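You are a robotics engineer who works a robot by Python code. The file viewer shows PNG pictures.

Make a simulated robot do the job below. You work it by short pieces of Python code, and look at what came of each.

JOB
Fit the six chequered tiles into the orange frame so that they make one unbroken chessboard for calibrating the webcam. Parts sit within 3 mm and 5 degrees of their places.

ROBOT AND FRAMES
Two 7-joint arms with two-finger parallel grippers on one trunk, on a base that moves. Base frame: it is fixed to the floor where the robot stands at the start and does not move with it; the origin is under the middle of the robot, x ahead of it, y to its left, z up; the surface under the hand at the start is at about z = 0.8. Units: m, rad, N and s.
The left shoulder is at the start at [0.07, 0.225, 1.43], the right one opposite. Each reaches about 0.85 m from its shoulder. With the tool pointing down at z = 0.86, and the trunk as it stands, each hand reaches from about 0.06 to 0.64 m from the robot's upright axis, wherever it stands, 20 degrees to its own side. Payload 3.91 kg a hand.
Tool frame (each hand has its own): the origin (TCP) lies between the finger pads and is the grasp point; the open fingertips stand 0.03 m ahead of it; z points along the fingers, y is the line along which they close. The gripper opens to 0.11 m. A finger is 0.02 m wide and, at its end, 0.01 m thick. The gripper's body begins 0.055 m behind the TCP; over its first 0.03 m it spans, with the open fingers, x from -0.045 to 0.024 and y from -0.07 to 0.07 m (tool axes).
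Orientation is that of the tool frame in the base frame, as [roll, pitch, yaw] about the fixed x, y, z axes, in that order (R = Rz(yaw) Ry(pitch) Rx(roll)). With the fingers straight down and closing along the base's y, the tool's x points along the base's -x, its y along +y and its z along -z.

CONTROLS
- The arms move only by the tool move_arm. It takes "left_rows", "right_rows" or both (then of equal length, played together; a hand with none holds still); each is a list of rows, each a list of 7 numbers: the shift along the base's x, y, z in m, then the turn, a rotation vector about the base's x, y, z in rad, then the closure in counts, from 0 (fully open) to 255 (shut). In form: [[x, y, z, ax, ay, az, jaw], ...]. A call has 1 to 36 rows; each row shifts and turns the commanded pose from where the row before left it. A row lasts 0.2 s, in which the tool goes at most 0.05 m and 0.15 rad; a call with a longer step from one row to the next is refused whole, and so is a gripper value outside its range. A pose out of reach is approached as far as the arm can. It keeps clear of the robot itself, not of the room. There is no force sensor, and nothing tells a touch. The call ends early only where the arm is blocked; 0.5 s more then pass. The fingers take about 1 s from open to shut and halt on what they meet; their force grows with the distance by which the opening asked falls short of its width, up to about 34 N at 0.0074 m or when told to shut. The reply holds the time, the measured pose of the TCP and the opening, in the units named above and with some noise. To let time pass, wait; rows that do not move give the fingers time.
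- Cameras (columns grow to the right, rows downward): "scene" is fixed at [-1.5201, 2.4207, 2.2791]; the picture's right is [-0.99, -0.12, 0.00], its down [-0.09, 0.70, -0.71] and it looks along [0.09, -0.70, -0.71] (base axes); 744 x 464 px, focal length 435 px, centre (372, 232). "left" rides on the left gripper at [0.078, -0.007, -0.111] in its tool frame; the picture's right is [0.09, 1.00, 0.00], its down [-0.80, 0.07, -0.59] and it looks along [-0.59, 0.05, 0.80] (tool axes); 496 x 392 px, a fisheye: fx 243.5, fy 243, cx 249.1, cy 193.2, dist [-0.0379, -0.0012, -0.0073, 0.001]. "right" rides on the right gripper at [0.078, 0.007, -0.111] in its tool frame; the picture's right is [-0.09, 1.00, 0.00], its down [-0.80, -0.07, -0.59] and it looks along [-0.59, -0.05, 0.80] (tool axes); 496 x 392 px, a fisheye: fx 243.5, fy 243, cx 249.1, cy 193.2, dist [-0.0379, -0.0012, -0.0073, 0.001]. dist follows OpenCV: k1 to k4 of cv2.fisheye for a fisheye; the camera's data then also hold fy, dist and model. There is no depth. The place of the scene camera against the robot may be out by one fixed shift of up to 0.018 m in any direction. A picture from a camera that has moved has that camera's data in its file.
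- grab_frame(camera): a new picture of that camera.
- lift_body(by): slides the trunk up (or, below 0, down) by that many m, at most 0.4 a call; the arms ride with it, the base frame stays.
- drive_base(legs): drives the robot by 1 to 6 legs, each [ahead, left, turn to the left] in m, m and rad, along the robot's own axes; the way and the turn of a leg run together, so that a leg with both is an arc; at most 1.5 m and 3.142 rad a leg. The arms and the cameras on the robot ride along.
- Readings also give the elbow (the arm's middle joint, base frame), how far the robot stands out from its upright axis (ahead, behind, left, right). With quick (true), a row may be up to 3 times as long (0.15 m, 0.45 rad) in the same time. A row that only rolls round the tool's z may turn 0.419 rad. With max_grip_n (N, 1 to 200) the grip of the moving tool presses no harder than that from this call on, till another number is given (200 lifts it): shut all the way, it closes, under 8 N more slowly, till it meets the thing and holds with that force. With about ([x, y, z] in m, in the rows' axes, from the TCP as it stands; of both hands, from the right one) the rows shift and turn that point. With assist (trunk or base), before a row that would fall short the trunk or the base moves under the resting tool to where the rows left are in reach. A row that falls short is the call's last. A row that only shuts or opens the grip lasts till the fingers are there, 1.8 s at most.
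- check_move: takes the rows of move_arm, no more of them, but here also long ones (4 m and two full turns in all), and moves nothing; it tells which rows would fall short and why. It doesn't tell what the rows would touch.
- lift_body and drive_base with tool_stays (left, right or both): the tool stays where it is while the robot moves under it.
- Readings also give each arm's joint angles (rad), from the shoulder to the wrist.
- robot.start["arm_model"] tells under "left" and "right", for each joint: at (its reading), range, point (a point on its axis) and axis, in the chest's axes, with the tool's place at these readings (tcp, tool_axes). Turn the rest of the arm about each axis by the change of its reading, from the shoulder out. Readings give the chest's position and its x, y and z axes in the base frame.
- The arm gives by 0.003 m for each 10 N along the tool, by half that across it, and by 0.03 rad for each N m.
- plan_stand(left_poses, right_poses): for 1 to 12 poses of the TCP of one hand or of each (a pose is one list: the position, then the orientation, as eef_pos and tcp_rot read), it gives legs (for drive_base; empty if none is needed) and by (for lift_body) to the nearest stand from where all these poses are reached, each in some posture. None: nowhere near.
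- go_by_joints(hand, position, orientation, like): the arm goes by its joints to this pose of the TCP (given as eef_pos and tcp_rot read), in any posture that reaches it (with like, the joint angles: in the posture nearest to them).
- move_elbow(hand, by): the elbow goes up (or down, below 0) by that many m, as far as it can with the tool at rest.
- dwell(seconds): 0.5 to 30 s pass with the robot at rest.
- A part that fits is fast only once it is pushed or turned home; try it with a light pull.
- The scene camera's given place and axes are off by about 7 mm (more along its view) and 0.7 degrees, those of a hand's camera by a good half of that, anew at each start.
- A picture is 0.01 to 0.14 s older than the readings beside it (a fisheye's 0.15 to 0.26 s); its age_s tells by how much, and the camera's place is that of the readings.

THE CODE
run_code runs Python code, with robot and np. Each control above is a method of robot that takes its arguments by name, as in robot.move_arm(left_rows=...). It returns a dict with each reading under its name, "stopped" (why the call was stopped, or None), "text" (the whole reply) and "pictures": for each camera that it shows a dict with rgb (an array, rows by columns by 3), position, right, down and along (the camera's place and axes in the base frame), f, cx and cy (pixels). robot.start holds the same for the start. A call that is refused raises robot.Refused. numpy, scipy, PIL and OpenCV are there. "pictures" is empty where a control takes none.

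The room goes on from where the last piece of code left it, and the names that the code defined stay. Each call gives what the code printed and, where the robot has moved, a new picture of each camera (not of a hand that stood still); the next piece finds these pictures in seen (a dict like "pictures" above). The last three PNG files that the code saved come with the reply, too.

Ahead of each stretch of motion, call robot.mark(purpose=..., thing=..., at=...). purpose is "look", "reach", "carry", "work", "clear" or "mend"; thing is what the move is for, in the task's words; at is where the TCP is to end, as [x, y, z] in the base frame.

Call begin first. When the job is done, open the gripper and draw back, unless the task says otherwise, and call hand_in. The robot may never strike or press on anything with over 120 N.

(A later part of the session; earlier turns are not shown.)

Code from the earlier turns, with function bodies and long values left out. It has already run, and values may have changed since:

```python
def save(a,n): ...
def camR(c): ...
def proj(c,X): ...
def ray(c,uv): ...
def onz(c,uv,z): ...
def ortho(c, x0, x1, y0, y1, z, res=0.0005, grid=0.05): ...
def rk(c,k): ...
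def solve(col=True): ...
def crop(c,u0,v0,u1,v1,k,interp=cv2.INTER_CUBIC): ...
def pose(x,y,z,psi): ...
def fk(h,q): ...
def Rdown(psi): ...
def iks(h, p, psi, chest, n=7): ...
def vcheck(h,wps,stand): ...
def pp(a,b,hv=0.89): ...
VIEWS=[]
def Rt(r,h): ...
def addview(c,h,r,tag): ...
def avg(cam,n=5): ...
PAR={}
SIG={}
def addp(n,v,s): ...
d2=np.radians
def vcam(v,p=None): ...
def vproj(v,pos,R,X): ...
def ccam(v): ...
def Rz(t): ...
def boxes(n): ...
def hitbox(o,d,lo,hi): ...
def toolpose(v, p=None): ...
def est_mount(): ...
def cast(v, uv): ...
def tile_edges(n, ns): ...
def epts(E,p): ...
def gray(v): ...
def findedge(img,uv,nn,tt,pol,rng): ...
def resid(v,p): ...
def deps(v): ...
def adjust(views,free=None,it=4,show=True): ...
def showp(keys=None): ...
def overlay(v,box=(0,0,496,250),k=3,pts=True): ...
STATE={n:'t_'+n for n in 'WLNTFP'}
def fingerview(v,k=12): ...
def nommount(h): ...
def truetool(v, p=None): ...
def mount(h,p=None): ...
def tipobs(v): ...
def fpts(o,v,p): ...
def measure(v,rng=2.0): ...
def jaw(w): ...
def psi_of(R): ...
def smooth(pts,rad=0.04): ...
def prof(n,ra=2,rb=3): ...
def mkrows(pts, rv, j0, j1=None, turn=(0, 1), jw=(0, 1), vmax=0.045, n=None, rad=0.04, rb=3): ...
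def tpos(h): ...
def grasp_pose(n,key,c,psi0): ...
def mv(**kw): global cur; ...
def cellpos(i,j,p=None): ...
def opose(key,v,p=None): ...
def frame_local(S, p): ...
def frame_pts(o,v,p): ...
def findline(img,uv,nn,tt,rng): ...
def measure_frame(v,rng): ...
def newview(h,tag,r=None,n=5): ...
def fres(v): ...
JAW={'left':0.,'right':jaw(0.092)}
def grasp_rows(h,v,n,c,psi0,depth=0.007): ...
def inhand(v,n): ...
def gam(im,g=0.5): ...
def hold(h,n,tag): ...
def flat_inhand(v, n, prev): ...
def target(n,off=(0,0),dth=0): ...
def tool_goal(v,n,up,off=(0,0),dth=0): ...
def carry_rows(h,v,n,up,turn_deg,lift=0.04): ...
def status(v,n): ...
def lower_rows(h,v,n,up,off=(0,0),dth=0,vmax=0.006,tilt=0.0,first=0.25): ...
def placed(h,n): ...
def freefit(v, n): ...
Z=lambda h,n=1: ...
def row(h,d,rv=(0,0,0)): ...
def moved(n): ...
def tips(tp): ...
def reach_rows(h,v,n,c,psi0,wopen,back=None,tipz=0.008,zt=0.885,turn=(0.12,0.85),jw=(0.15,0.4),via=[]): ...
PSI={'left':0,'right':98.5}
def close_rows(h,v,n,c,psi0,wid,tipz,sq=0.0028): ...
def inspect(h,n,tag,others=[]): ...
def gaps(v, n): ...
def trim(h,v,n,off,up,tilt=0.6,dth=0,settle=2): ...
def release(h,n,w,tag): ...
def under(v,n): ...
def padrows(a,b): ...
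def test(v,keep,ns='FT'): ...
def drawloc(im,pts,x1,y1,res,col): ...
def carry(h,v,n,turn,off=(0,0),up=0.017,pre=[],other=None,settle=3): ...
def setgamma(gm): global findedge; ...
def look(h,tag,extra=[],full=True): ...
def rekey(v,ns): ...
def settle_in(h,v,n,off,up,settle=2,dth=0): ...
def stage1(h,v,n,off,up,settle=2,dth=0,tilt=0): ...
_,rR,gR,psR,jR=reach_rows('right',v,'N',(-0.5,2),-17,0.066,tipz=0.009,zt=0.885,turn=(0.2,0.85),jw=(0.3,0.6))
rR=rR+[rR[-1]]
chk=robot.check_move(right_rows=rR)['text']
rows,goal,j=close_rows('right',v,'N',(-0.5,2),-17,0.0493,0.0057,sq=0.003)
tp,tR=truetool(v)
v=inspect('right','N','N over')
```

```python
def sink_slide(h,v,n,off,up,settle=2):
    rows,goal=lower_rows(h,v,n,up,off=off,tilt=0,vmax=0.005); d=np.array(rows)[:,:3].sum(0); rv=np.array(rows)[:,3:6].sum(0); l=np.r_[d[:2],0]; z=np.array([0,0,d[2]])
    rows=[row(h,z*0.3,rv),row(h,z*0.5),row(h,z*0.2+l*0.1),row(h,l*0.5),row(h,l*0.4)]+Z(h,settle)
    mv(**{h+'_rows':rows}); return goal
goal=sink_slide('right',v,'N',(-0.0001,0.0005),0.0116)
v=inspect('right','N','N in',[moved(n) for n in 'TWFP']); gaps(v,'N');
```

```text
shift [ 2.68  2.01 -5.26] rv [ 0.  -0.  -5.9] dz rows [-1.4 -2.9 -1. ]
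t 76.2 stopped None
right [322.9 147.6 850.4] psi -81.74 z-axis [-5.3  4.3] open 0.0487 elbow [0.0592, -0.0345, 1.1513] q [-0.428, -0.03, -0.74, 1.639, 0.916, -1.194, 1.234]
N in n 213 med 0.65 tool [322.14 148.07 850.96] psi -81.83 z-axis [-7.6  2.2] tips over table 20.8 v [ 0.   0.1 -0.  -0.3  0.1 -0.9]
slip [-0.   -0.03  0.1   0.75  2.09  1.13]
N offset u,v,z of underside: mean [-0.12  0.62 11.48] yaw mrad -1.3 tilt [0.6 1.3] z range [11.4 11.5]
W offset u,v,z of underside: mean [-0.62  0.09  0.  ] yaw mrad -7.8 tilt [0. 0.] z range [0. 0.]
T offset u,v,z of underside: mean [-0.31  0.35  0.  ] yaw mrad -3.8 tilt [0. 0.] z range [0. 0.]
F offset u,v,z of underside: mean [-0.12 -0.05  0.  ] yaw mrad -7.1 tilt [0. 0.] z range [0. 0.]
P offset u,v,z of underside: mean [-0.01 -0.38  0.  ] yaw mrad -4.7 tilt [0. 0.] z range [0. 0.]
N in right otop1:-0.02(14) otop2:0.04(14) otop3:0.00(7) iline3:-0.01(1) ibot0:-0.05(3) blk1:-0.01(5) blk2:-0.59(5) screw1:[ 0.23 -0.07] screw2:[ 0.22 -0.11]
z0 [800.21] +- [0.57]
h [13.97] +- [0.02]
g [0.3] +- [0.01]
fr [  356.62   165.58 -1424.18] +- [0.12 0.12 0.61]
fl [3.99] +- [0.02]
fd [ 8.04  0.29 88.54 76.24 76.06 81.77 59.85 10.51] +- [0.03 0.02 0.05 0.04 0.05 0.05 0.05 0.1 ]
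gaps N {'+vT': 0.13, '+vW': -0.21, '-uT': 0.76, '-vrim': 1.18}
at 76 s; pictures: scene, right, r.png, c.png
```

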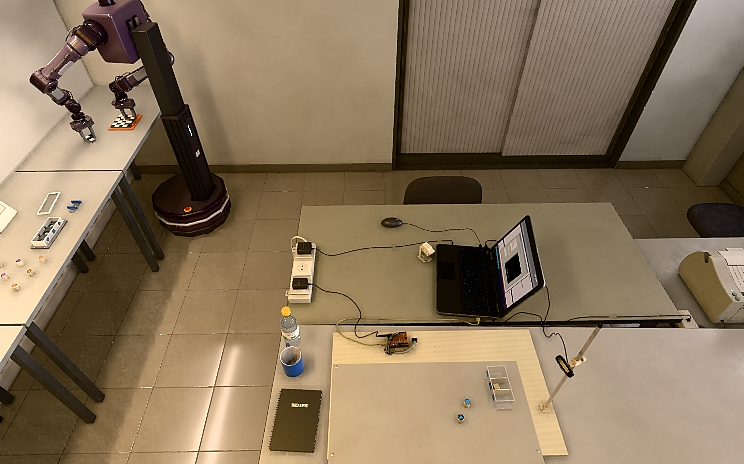

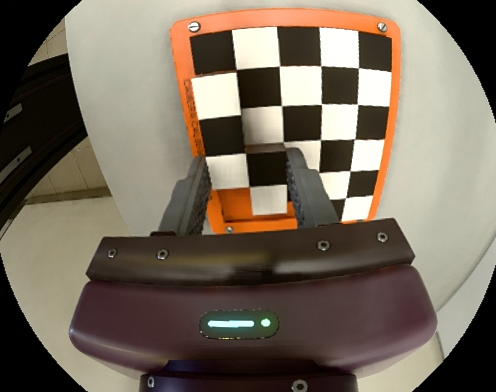

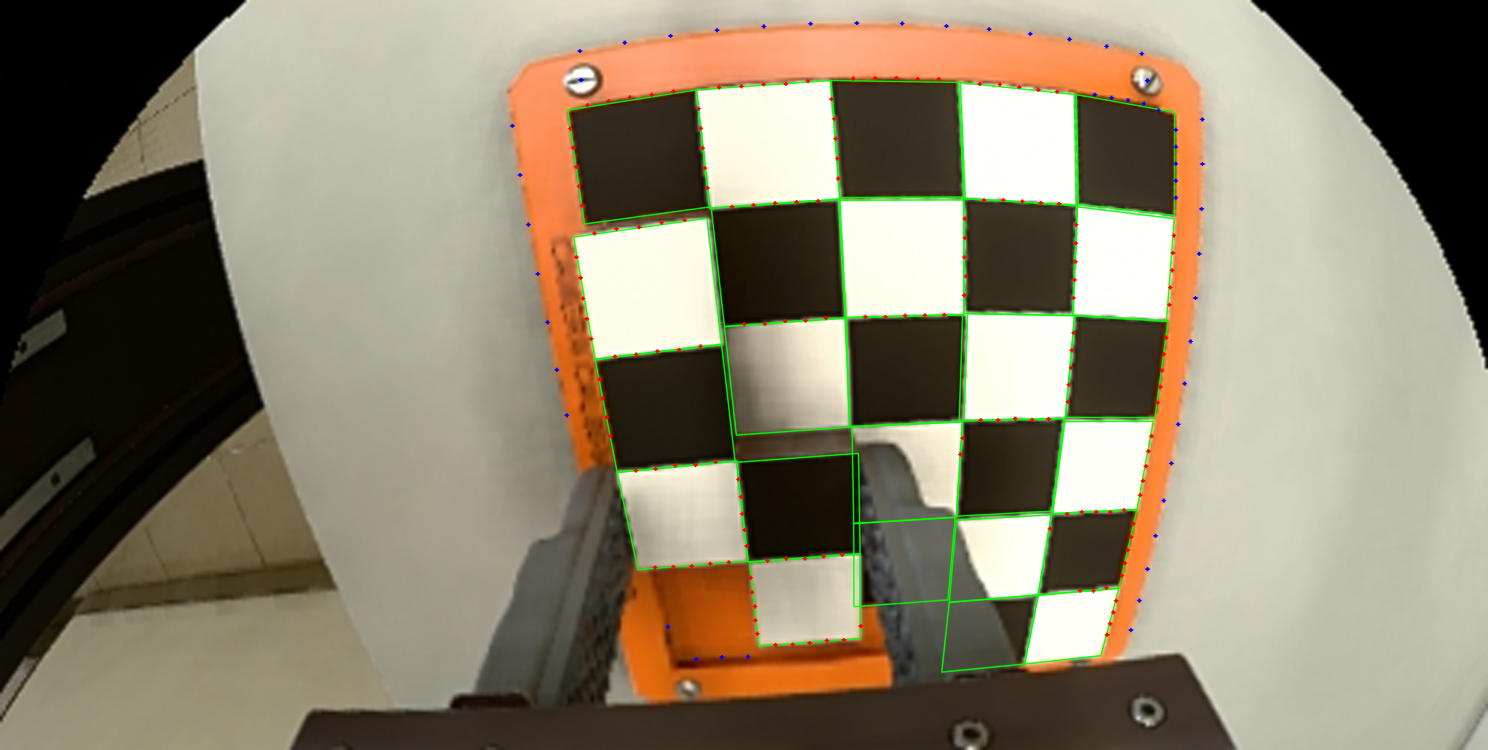

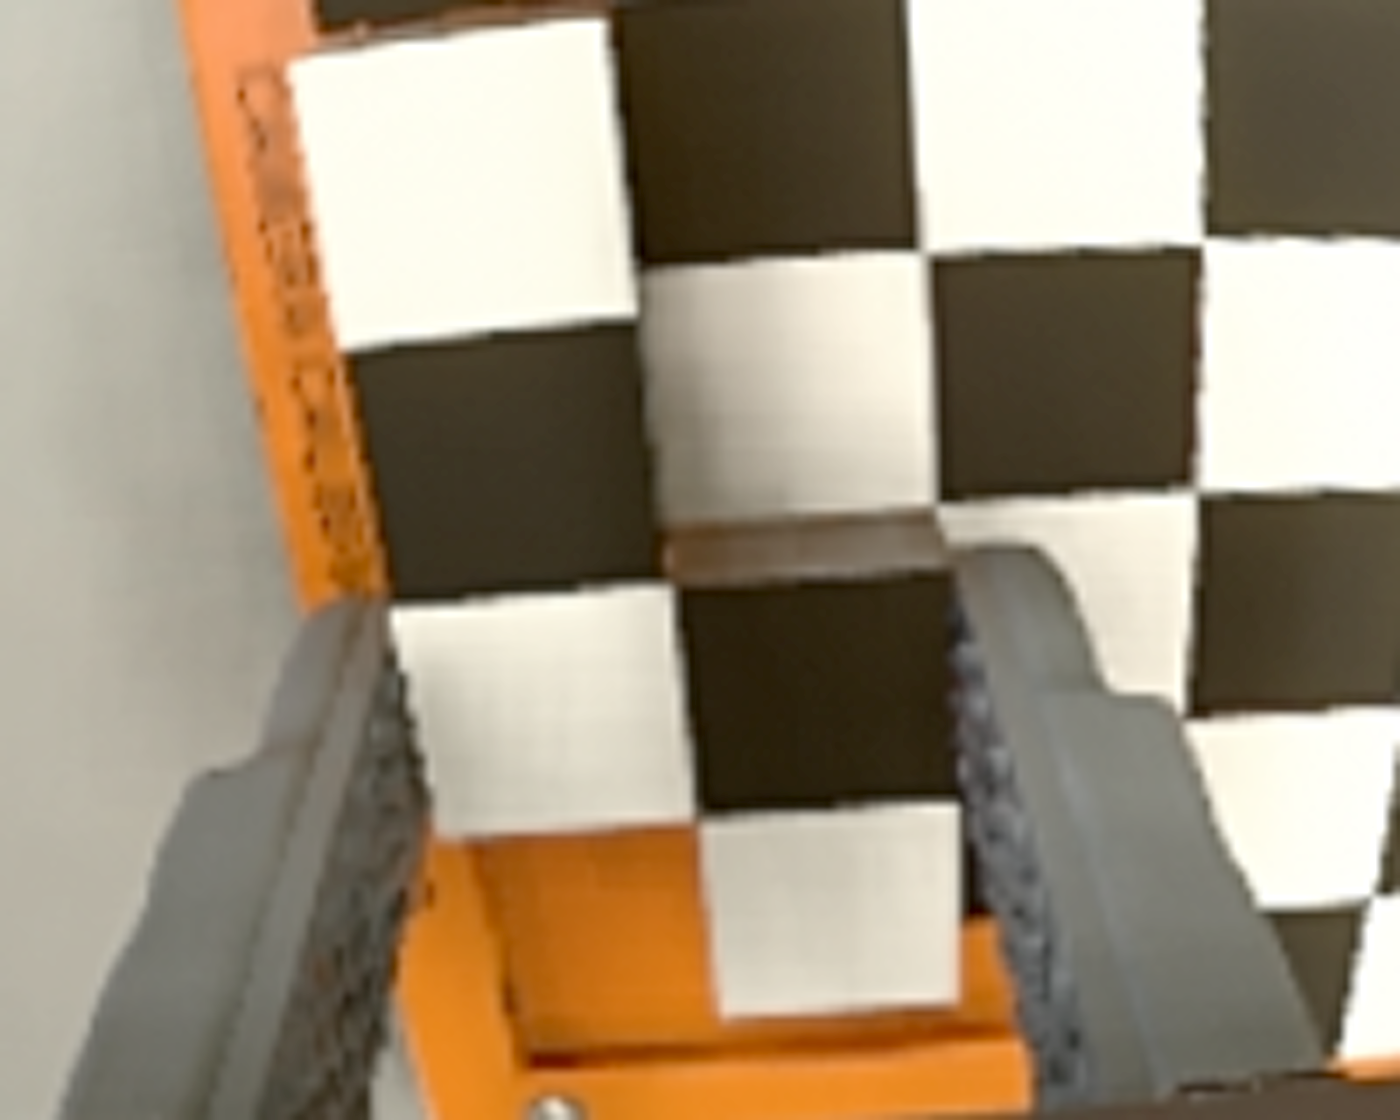

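```python
def release(h,n,w,tag,others=''):
    JAW[h]=round(jaw(w)); tp=truetool(VIEWS[-1])[0]
    robot.mark(purpose='clear',thing=n+'-shaped chequered tile',at=[float(x) for x in tp])
    mv(**{h+'_rows':Z(h,3)}); placed(h,n)
    v=look(h,tag,['f_'+n]+[moved(m) for m in others]); freefit(v,n)
    for m,k in STATE.items():
        if k[0]=='f' and m!='B': status(v,m)
    gaps(v,n); fres(v); save(overlay(v),'r.png'); save(gam(crop(v,150,0,420,230,5),0.7),'c.png'); return v
v=release('right','N',0.060,'N set','TWFP')
```

```text
t 77.5 stopped None
right [322.4 148.  851.3] psi -81.74 z-axis [-7.  2.] open 0.06 elbow [0.0603, -0.0338, 1.1485] q [-0.424, -0.028, -0.744, 1.641, 0.922, -1.197, 1.232]
N set n 220 med 0.62 tool [322.44 147.84 851.66] psi -81.84 z-axis [-8.7  1.8] tips over table 21.4 v [ 0.3  0.   0.1  0.2  0.1 -1. ]
free: N offset u,v,z of underside: mean [-0.66 -0.42 -0.24] yaw mrad -1.1 tilt [ 0.8 -0.8] z range [-0.3 -0.2]
W offset u,v,z of underside: mean [-0.67  0.52  0.  ] yaw mrad -5.1 tilt [0. 0.] z range [0. 0.]
N offset u,v,z of underside: mean [-0.76 -0.39  0.  ] yaw mrad -0.9 tilt [0. 0.] z range [0. 0.]
T offset u,v,z of underside: mean [-0.32  0.68  0.  ] yaw mrad 0.5 tilt [0. 0.] z range [0. 0.]
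F offset u,v,z of underside: mean [-0.16  0.1   0.  ] yaw mrad -2.7 tilt [0. 0.] z range [0. 0.]
P offset u,v,z of underside: mean [-0.06 -0.18  0.  ] yaw mrad -8.7 tilt [0. 0.] z range [0. 0.]
gaps N {'+vT': 1.61, '+vW': 1.32, '-uT': 0.1, '-vrim': 0.17}
N set right otop1:-0.04(13) otop2:0.04(14) otop3:-0.01(9) iline3:-0.11(4) itop0:-0.14(3) ibot0:-0.09(8) blk1:0.03(5) blk2:-0.57(5) screw1:[0.18 0.01] screw2:[ 0.21 -0.12]
at 78 s; pictures: scene, right, r.png, c.png
```

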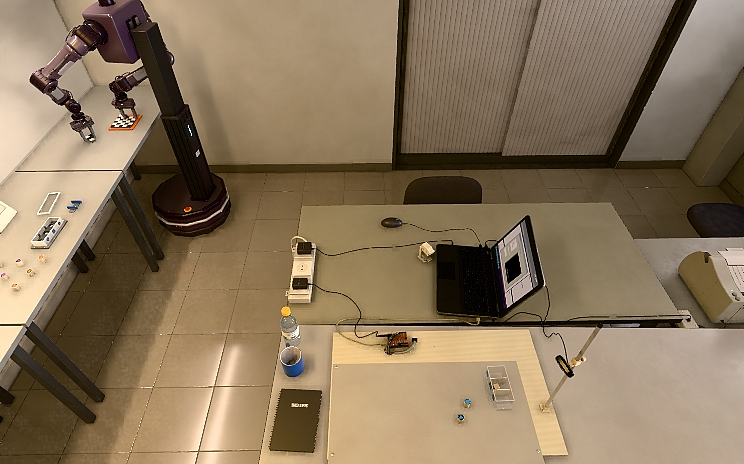

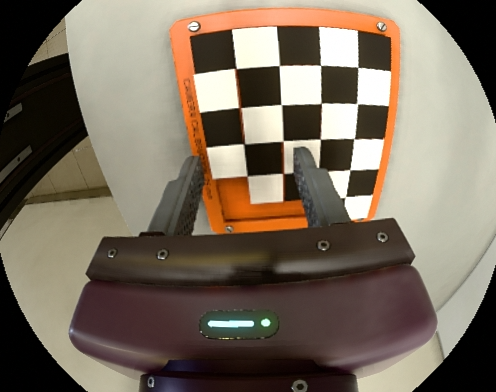

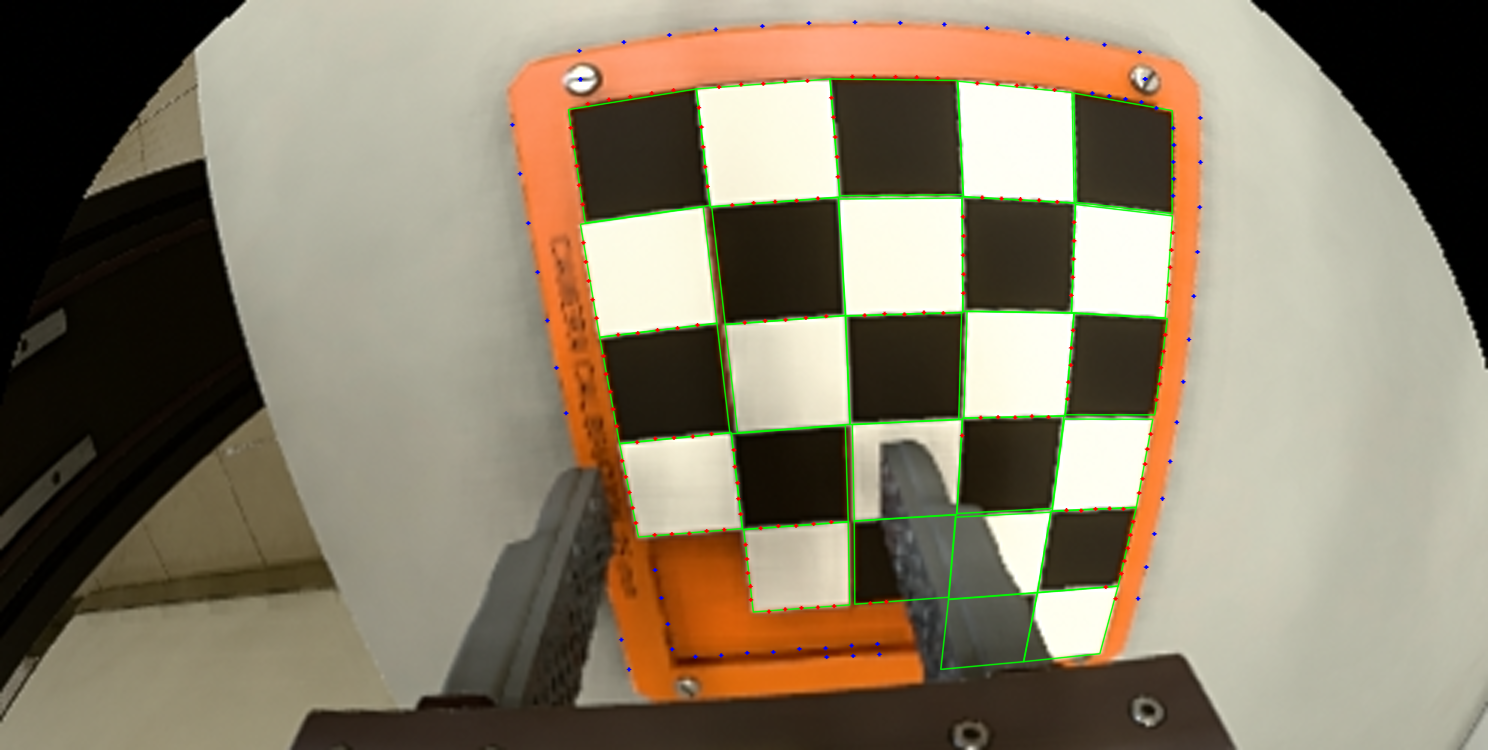

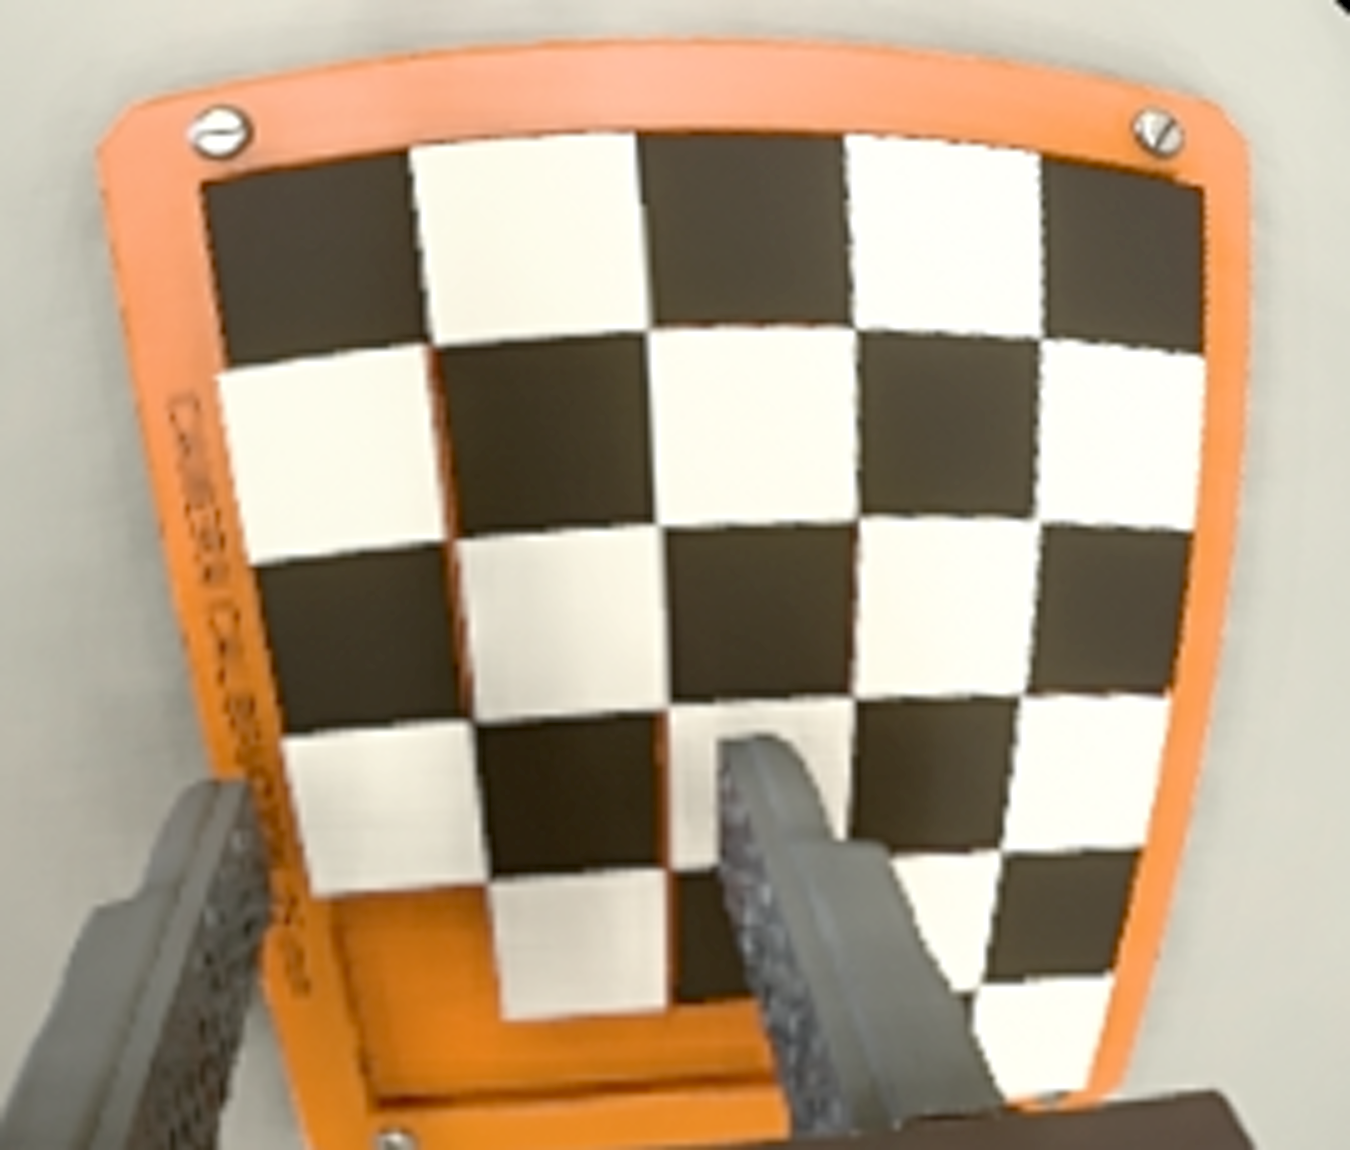

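```python
vR=v; vL=look('left','L around2'); inhand(vL,'L')
tp,tR=truetool(vR); gR=np.array([0.37,-0.11,0.94])
rR=mkrows([tp,tp+[0,0,0.05],gR],[0,0,0],JAW['right'],0,jw=(0.2,0.9),rad=0.04,vmax=0.04,rb=4)
rL,gL,jL=close_rows('left',vL,'L',(0,0.87),-25,0.0243,0.0058,sq=0.0032)
rL=[[0,0,0,0,0,0,JAW['left']]]*(len(rR)+1-len(rL))+rL
rR,rL=padrows(rR,rL)
chk=robot.check_move(right_rows=rR,left_rows=rL)['text']; print(chk); assert 'every' in chk
pl=cellpos(5,1.13); ex=[[0,0,0.04,0,0,0,jL]]+[[(pl[0]-gL[0])/3,(pl[1]-gL[1])/3,0,0,0,d2(-146)/3,jL]]*3+[[0,0,-0.028,0,0,0,jL]]
a_,b_=padrows(rR,rL+ex); chk=robot.check_move(right_rows=a_,left_rows=b_)['text']; print(chk); assert 'every' in chk
robot.mark(purpose='reach',thing='L-shaped chequered tile (left hand; the right hand draws clear)',at=[float(x) for x in gL])
mv(right_rows=rR,left_rows=rL); JAW.update(left=jL,right=0)
v=hold('left','L','L grip'); inhand(v,'L')
PAR['t_L2']=PAR['t_L'].copy(); t,Ro=opose('h_L',v); PAR['t_L2'][:]=[t[0],t[1],np.arctan2(Ro[1,0],Ro[0,0])]; tmp=PAR.pop('t_L2'); addp('t_L2',tmp,[.05,.05,1])
flat_inhand(v,'L','t_L2'); tp,tR=truetool(v); print(tp*1000,tR[:2,2]*1000,tips(tp))
save(overlay(v,(150,60,350,220),7),'r.png')
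```

```text
L around2 n 101 med 0.50 tool [462.4  382.22 838.24] psi -25.83 z-axis [1.9 3.9] tips over table 8.1 v [ 0.7  0.3  0.6  1.1 -0.8  2.2]
L in tool: origin [20.54 -0.32 24.13] normal [   -0.1     4.3 -1000. ] yaw -90.25 | world [443.82 390.98 814.1 ] normal [0. 0.] yaw -115.59
shift [ 1.03 -0.63 -2.3 ] rv [-2.7  1.4  4.3] [171, 189, 206]
every row is in reach
every row is in reach
t 80.4 stopped None
left [463.6 381.3 836.2] psi -25.70 z-axis [-3.4 -2.4] open 0.0235 elbow [0.3526, 0.58, 1.2818] q [0.902, 0.738, -1.799, 1.497, -0.827, -0.428, 1.775]
right [ 370.2 -110.5  940.4] psi -81.97 z-axis [-5.   2.3] open 0.1098 elbow [0.0356, -0.0382, 1.162] q [-0.532, -0.052, 0.03, 2.073, 0.805, -1.532, 0.574]
L in tool: origin [22.02 -0.1  22.85] normal [  -1.8   20.8 -999.8] yaw -89.70 | world [443.46 389.91 813.81] normal [12.8 17.4] yaw -115.83
flat - free [-0.03 -0.06  0.27 -7.48 20.22 -0.97]
L in tool: origin [21.92 -0.08 23.05] normal [    2.1     0.8 -1000. ] yaw -89.81 | world [443.59 390.2  814.04] normal [0. 0.] yaw -115.72
[463.435 380.783 837.044] [-1.539  1.67 ] 0.006964899108211187
at 80 s; pictures: scene, right, left, r.png
```

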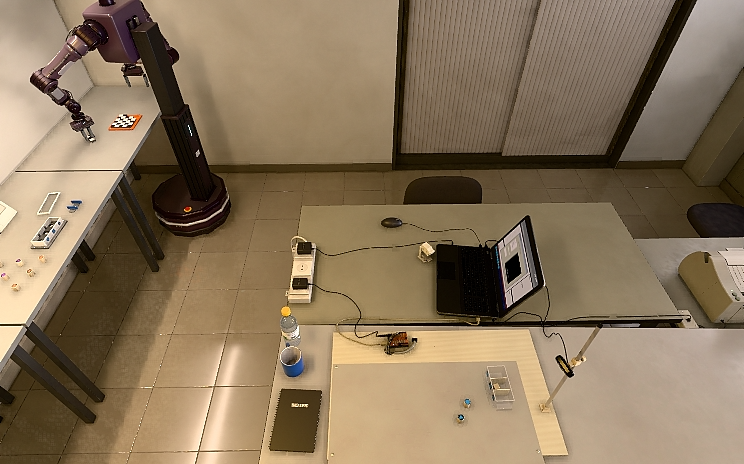

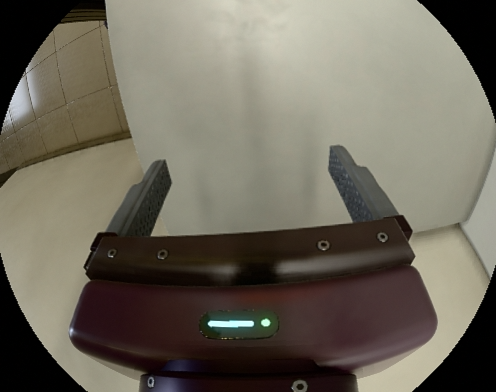

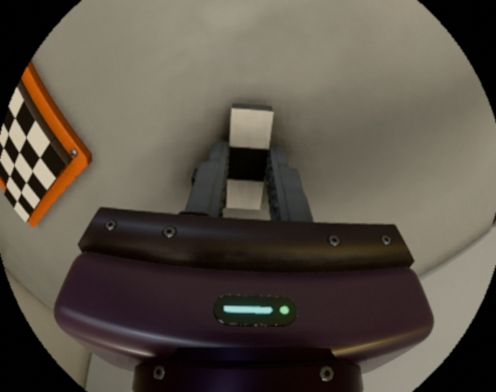

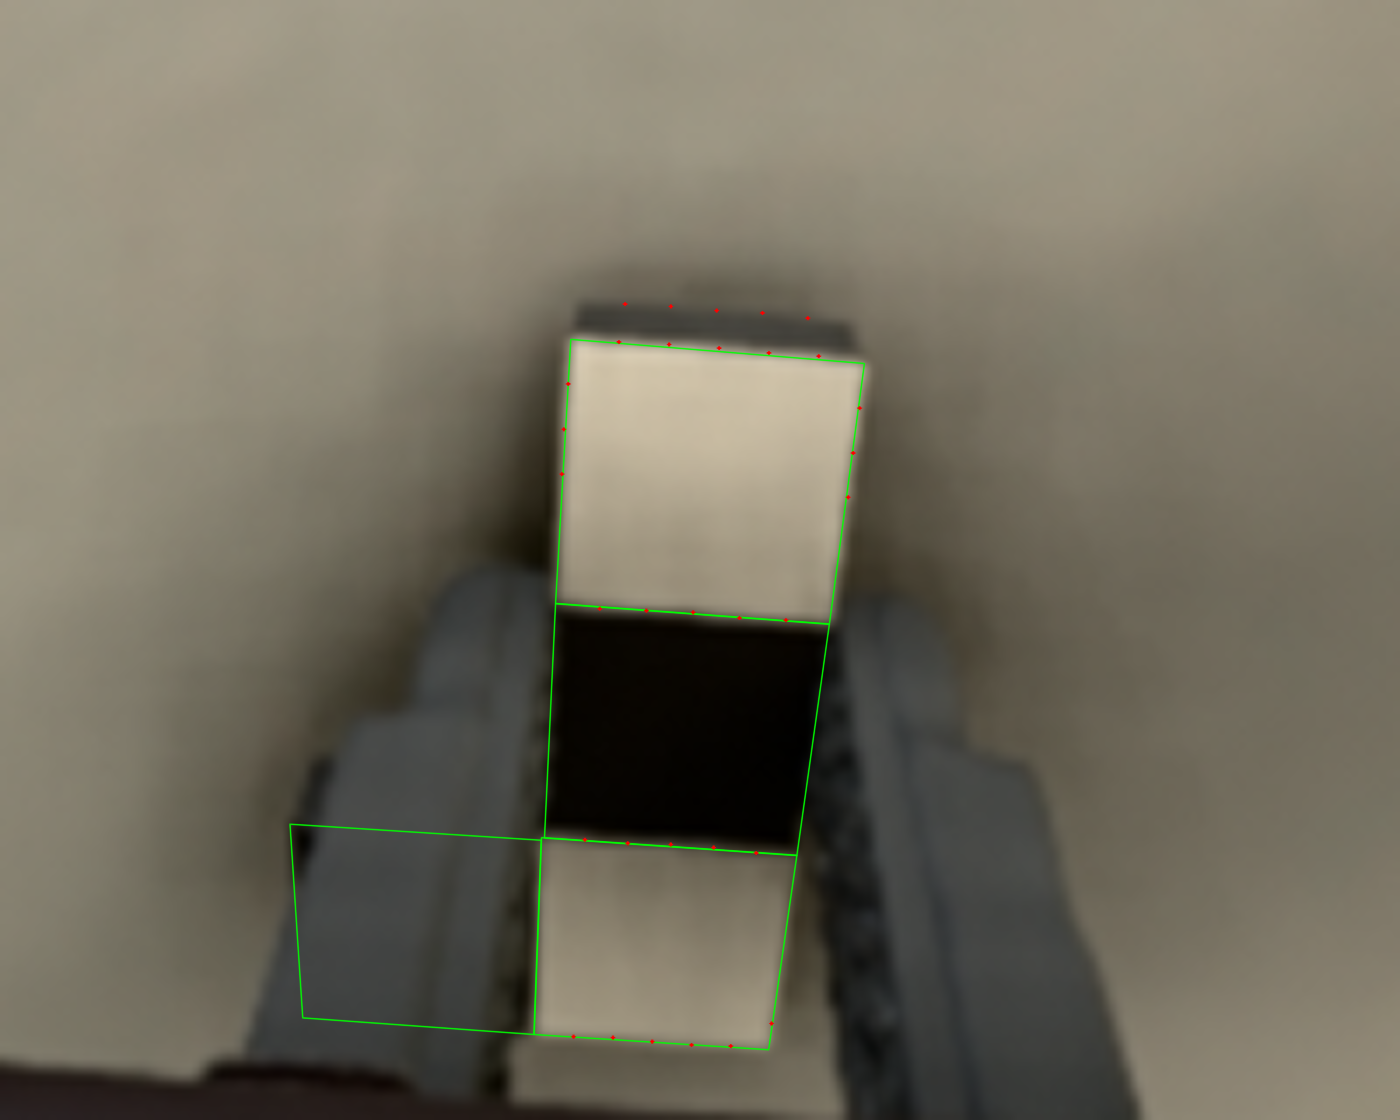

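```python
SIG['h_L'][:]=[.001,.001,.001,.02,.02,.02]
tp,tR,goal,D=tool_goal(v,'L',0.017)
robot.mark(purpose='carry',thing='L-shaped chequered tile',at=[float(goal[0]),float(goal[1]),float(goal[2]-0.007)])
mv(left_rows=[row('left',[0,0,z]) for z in (0.003,0.005,0.003,0.001)]+Z('left',1))
vg=v; h0=PAR['h_L'].copy()
v=look('left','L lifted',['h_L']); print('slip',np.round((PAR['h_L']-h0)*1000,2)); inhand(v,'L')
save(np.hstack([gam(crop(vg,200,90,300,220,7),0.7),gam(crop(v,200,90,300,220,7),0.7)]),'c.png')
```

```text
t 81.5 stopped None
left [463.7 383.  849.6] psi -25.70 z-axis [-3.4 -2.4] open 0.0235 elbow [0.3508, 0.588, 1.2853] q [0.916, 0.761, -1.787, 1.538, -0.857, -0.435, 1.792]
L lifted n 92 med 0.43 tool [463.87 381.27 847.34] psi -25.43 z-axis [-1.8 -0.6] tips over table 17.3 v [ 0.1 -0.5 -0.   2.2  0.4  0.2]
slip [  0.04   0.05  -0.21   7.86 -15.34   2.54]
L in tool: origin [22.   -0.04 22.86] normal [  -2.3   15.6 -999.9] yaw -89.82 | world [443.94 390.66 824.51] normal [10.6 13.7] yaw -115.62
at 82 s; pictures: scene, left, c.png
```

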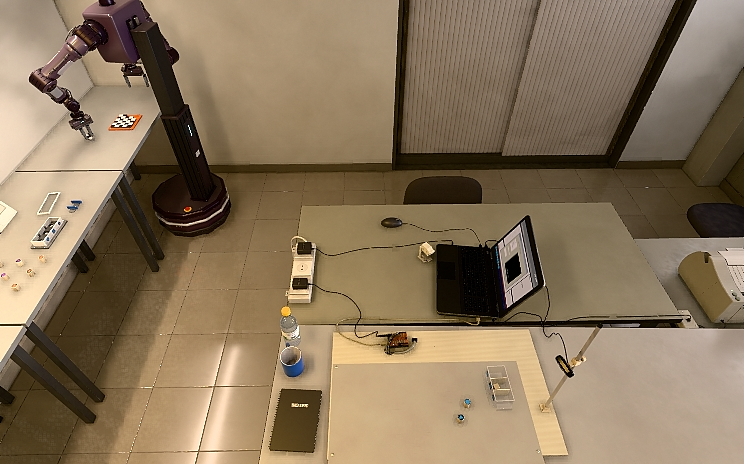

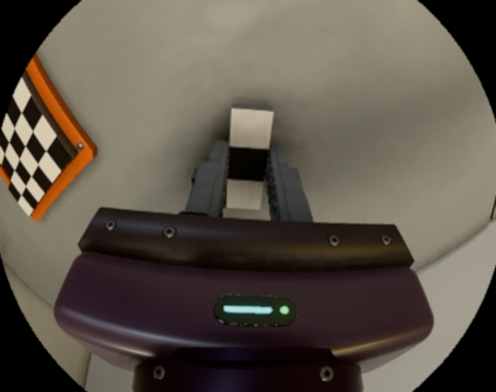

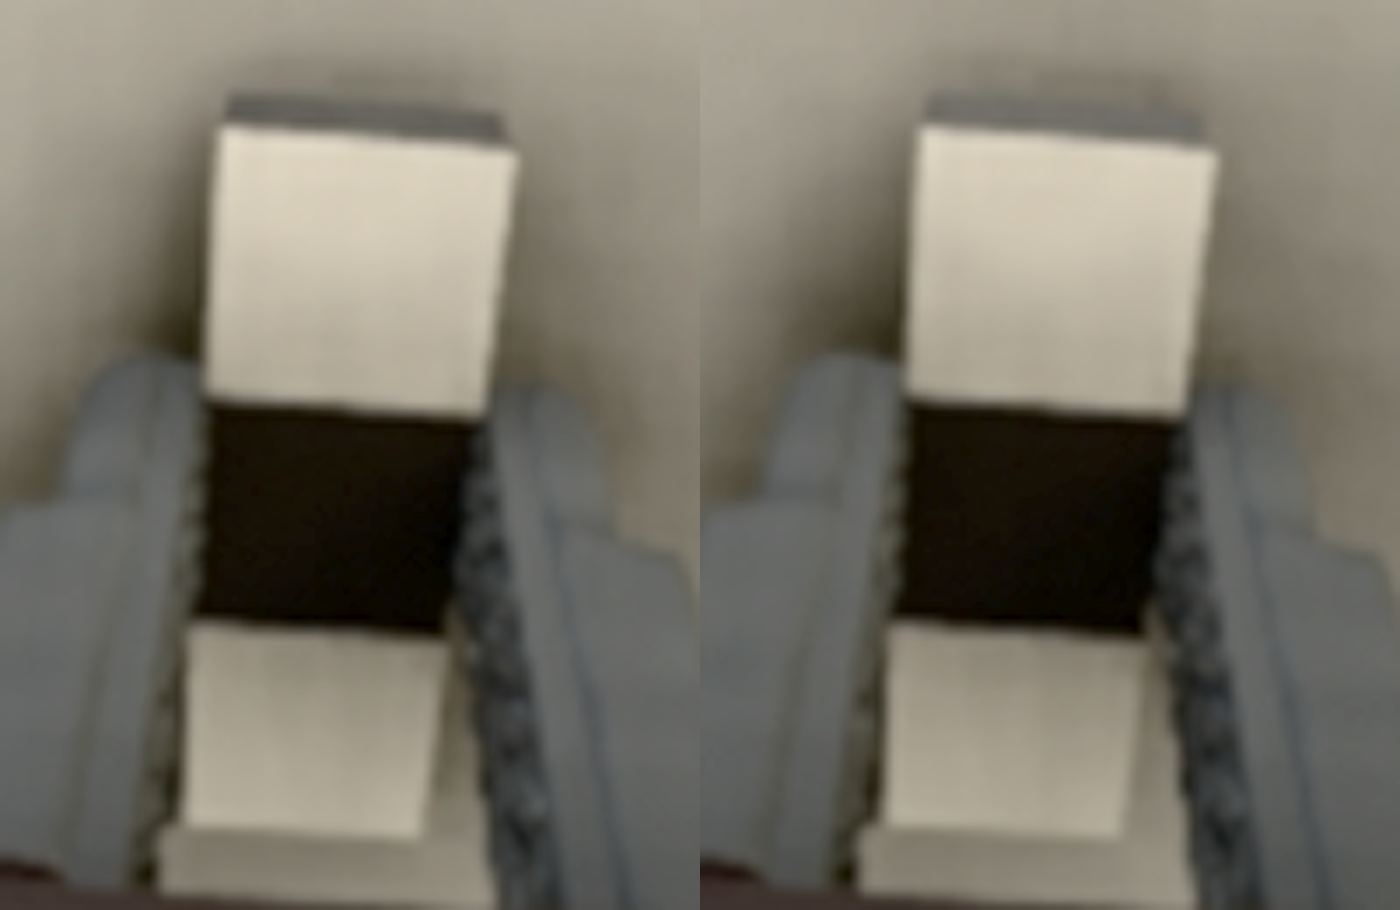

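```python
SIG['h_L'][:]=[.0005,.0005,.00015,.003,.003,.003]; adjust(VIEWS,it=2,show=False); inhand(v,'L')
tp,tR,goal,D=tool_goal(v,'L',0.017,(0.0008,-0.0018)); yaw=np.arctan2(D[1,0],D[0,0]); zt=0.878
rows=mkrows([tp,np.r_[tp[:2],zt],np.r_[goal[:2],zt],goal],[0,0,yaw],JAW['left'],turn=(0.04,0.92),rad=0.04,vmax=0.04,rb=4)+Z('left',3)
print(goal*1000,np.degrees(yaw),len(rows)); chk=robot.check_move(left_rows=rows)['text']; print(chk); assert 'every' in chk and abs(np.degrees(yaw)+146)<3
robot.mark(purpose='carry',thing='L-shaped chequered tile',at=[float(goal[0]),float(goal[1]),float(goal[2]-0.007)])
mv(left_rows=rows); PSI['left']+=np.degrees(yaw)
v=inspect('left','L','L over'); gaps(v,'L');
```

```text
L in tool: origin [21.92 -0.05 23.09] normal [    0.9     1.5 -1000. ] yaw -89.83 | world [444.01 390.62 824.28] normal [1.6 2.4] yaw -115.60
[342.369  99.388 858.091] -145.9716465913165 25
every row is in reach
t 87.2 stopped None
left [340.8  99.2 859. ] psi -171.58 z-axis [-0.9 -0.7] open 0.0235 elbow [0.4145, 0.3378, 1.2678] q [1.033, -0.134, -2.159, 1.396, -0.981, -0.442, 0.133]
L over n 254 med 0.71 tool [341.73  97.42 859.05] psi -171.50 z-axis [-5.1  0.1] tips over table 29.0 v [ 0.7 -0.6  1.3  0.4  2.   0.2]
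slip [-0.06  0.03  0.02  0.11 -0.61  0.16]
L offset u,v,z of underside: mean [ 2.56 -2.83 18.15] yaw mrad -1.8 tilt [3.  6.3] z range [17.9 18.3]
W offset u,v,z of underside: mean [-0.8   0.49  0.  ] yaw mrad -2.9 tilt [0. 0.] z range [0. 0.]
N offset u,v,z of underside: mean [-0.84 -0.34  0.  ] yaw mrad -0.5 tilt [0. 0.] z range [0. 0.]
T offset u,v,z of underside: mean [-0.42  0.66  0.  ] yaw mrad -1.0 tilt [0. 0.] z range [0. 0.]
F offset u,v,z of underside: mean [-0.32  0.07  0.  ] yaw mrad -0.7 tilt [0. 0.] z range [0. 0.]
P offset u,v,z of underside: mean [-0.2  -0.11  0.  ] yaw mrad -2.9 tilt [0. 0.] z range [0. 0.]
L over left otop0:-0.24(9) otop1:0.07(11) otop2:-0.02(14) otop3:0.30(6) blk1:-0.58(5) blk2:0.48(5) screw0:[-0.14  0.03]
z0 [800.1] +- [0.57]
h [13.97] +- [0.02]
g [0.29] +- [0.01]
fr [  356.53   165.58 -1423.83] +- [0.12 0.11 0.58]
fl [4.] +- [0.02]
fd [ 8.03  0.3  88.62 76.27 76.1  81.81 59.86 10.48] +- [0.02 0.02 0.05 0.04 0.05 0.05 0.05 0.1 ]
gaps L {'+urim': -2.05, '+vN': 3.01, '+vP': 3.25, '-uN': 3.94, '-uW': 4.05, '-vrim': -2.28}
at 87 s; pictures: scene, left, r.png, c.png
```

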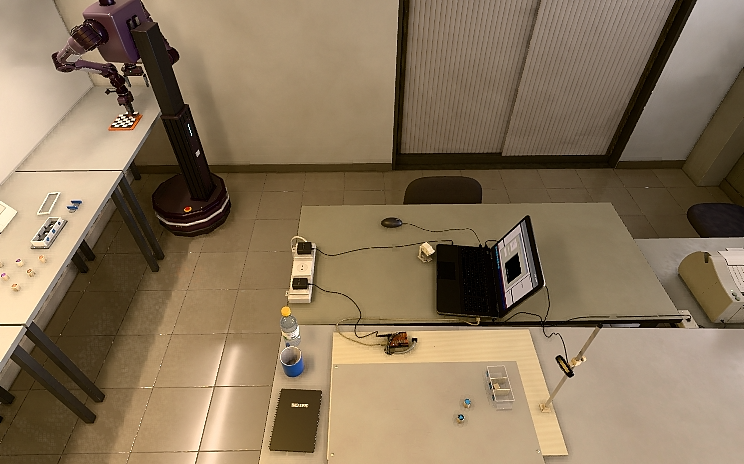

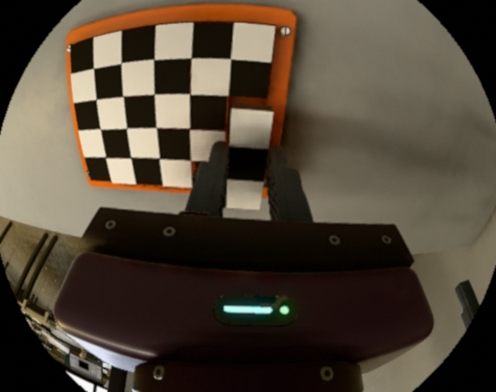

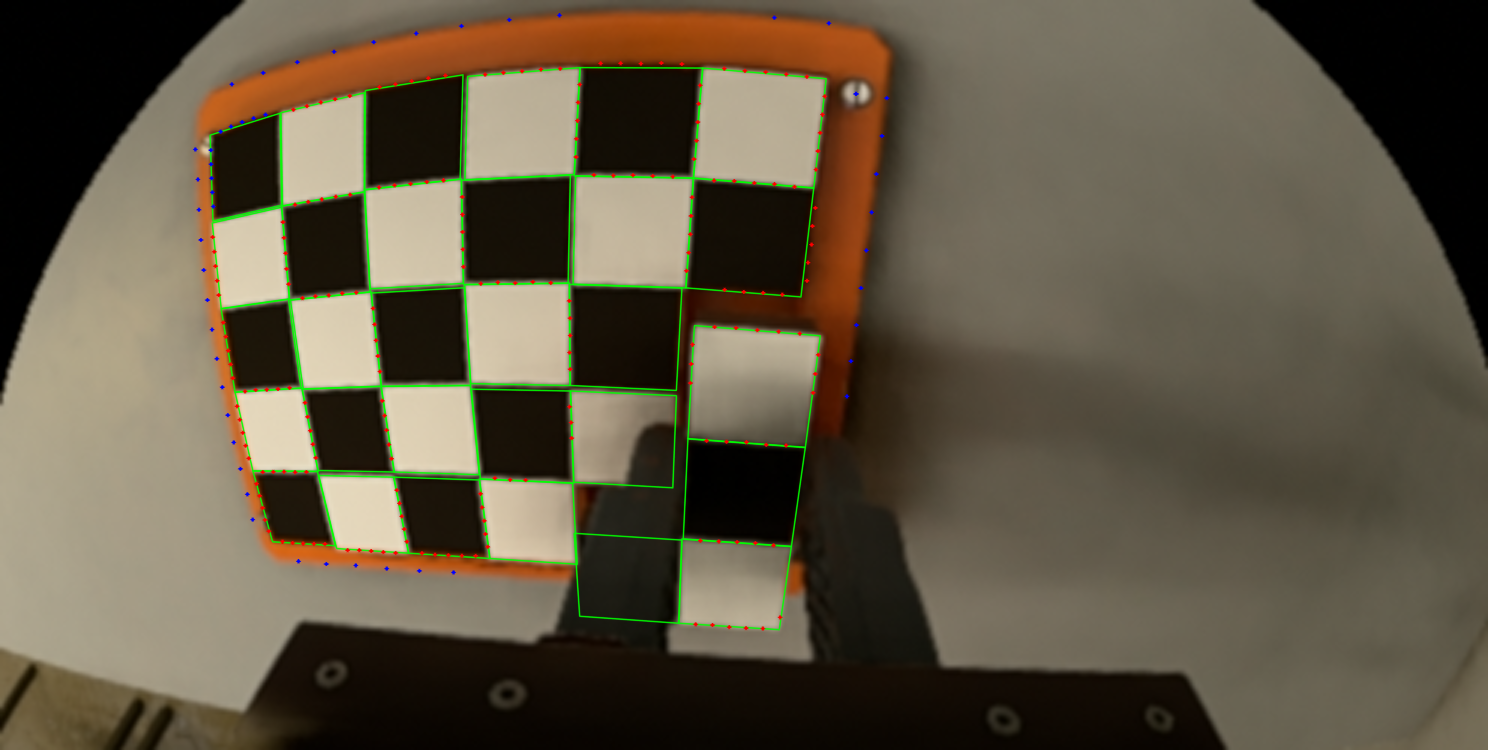

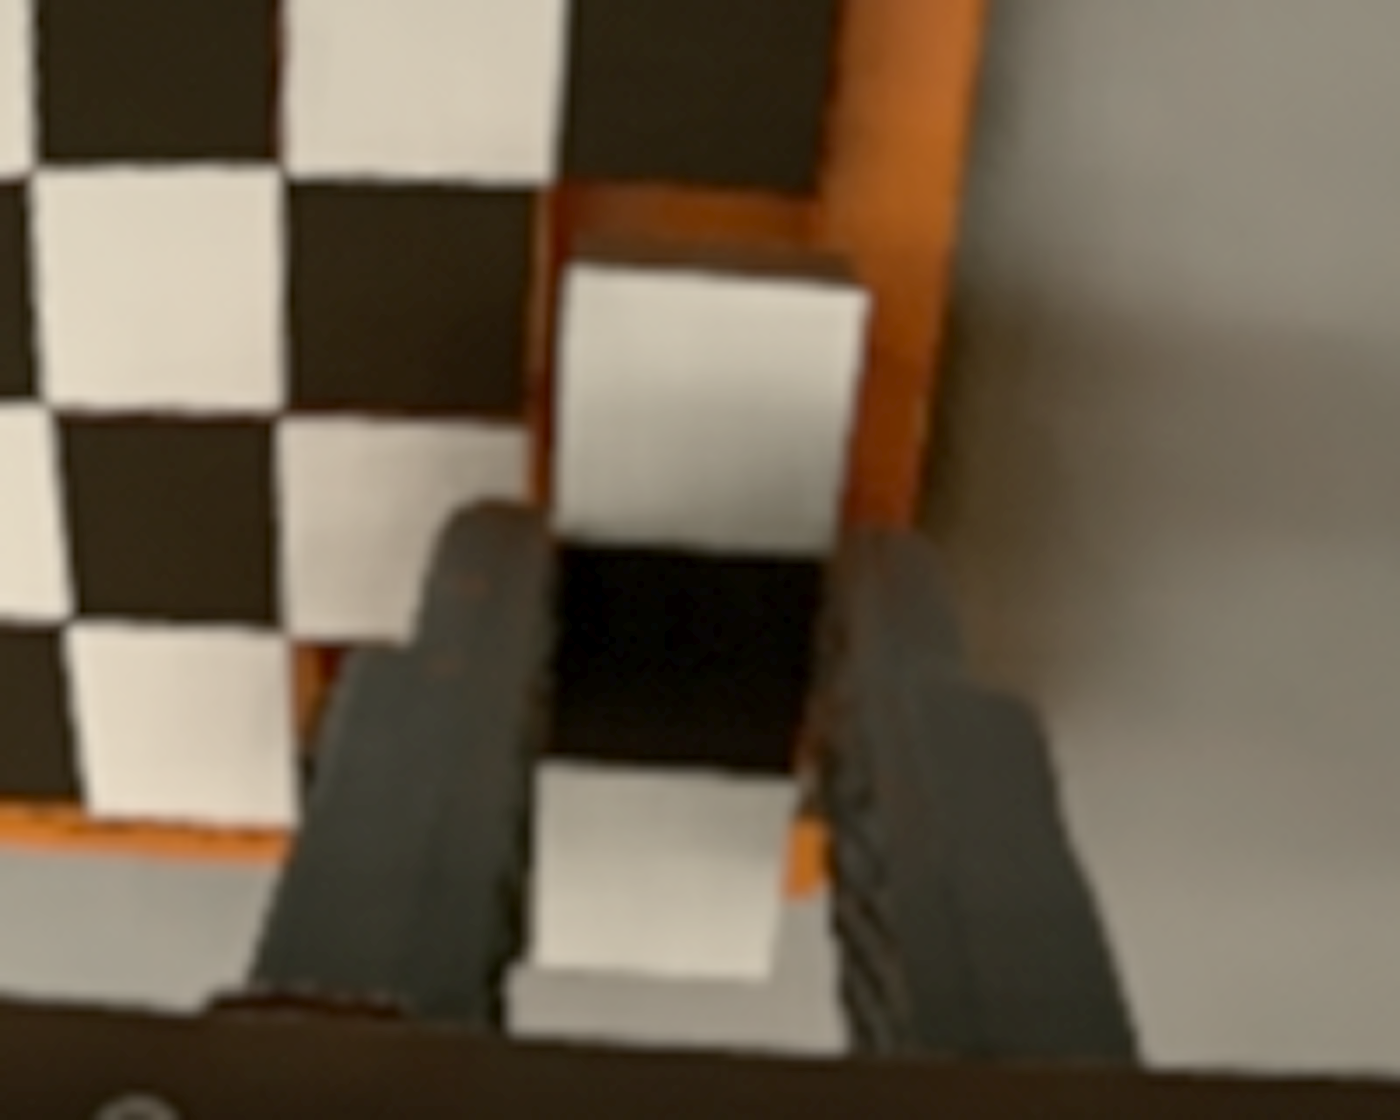

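```python
goal=sink_slide('left',v,'L',(0.0,0.0002),0.0106,settle=3)
v=inspect('left','L','L in',[moved(n) for n in 'NWP']); gaps(v,'L');
```

```text
shift [ 2.63  3.   -7.55] rv [-0.  -0.   1.8] dz rows [-2.  -4.2 -1.4]
t 88.9 stopped None
left [344.3 101.2 851.8] psi -171.58 z-axis [-0.9 -0.7] open 0.0235 elbow [0.4166, 0.3376, 1.2656] q [1.025, -0.131, -2.169, 1.374, -0.962, -0.436, 0.112]
L in n 250 med 0.57 tool [343.98 100.86 851.26] psi -171.48 z-axis [-2.9  1.8] tips over table 21.0 v [ 1.4  0.7 -0.3  1.1  1.2 -1. ]
slip [ 0.   -0.01  0.03 -0.45 -0.48 -0.35]
L offset u,v,z of underside: mean [-0.65  0.18 10.32] yaw mrad -1.8 tilt [4.9 4.3] z range [10.2 10.5]
W offset u,v,z of underside: mean [-0.86  0.45  0.  ] yaw mrad -2.3 tilt [0. 0.] z range [0. 0.]
N offset u,v,z of underside: mean [-0.84 -0.21  0.  ] yaw mrad 1.9 tilt [0. 0.] z range [0. 0.]
T offset u,v,z of underside: mean [-0.45  0.58  0.  ] yaw mrad -2.1 tilt [0. 0.] z range [0. 0.]
F offset u,v,z of underside: mean [-0.39  0.01  0.  ] yaw mrad -0.4 tilt [0. 0.] z range [0. 0.]
P offset u,v,z of underside: mean [-0.24 -0.12  0.  ] yaw mrad -2.8 tilt [0. 0.] z range [0. 0.]
L in left otop0:-0.00(8) otop1:0.08(14) otop2:-0.08(14) otop3:0.28(6) blk1:-0.77(5) blk2:0.29(5) screw0:[ 0.01 -0.11]
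z0 [800.26] +- [0.56]
h [13.97] +- [0.02]
g [0.29] +- [0.01]
fr [  356.45   165.56 -1423.83] +- [0.11 0.11 0.58]
fl [4.] +- [0.02]
fd [ 8.03  0.3  88.66 76.27 76.11 81.83 59.86 10.47] +- [0.02 0.02 0.04 0.04 0.05 0.05 0.04 0.1 ]
gaps L {'+urim': 1.16, '+vN': 0.17, '+vP': 0.22, '-uN': 0.67, '-uW': 0.9, '-vrim': 0.74}
at 89 s; pictures: scene, left, r.png, c.png
```

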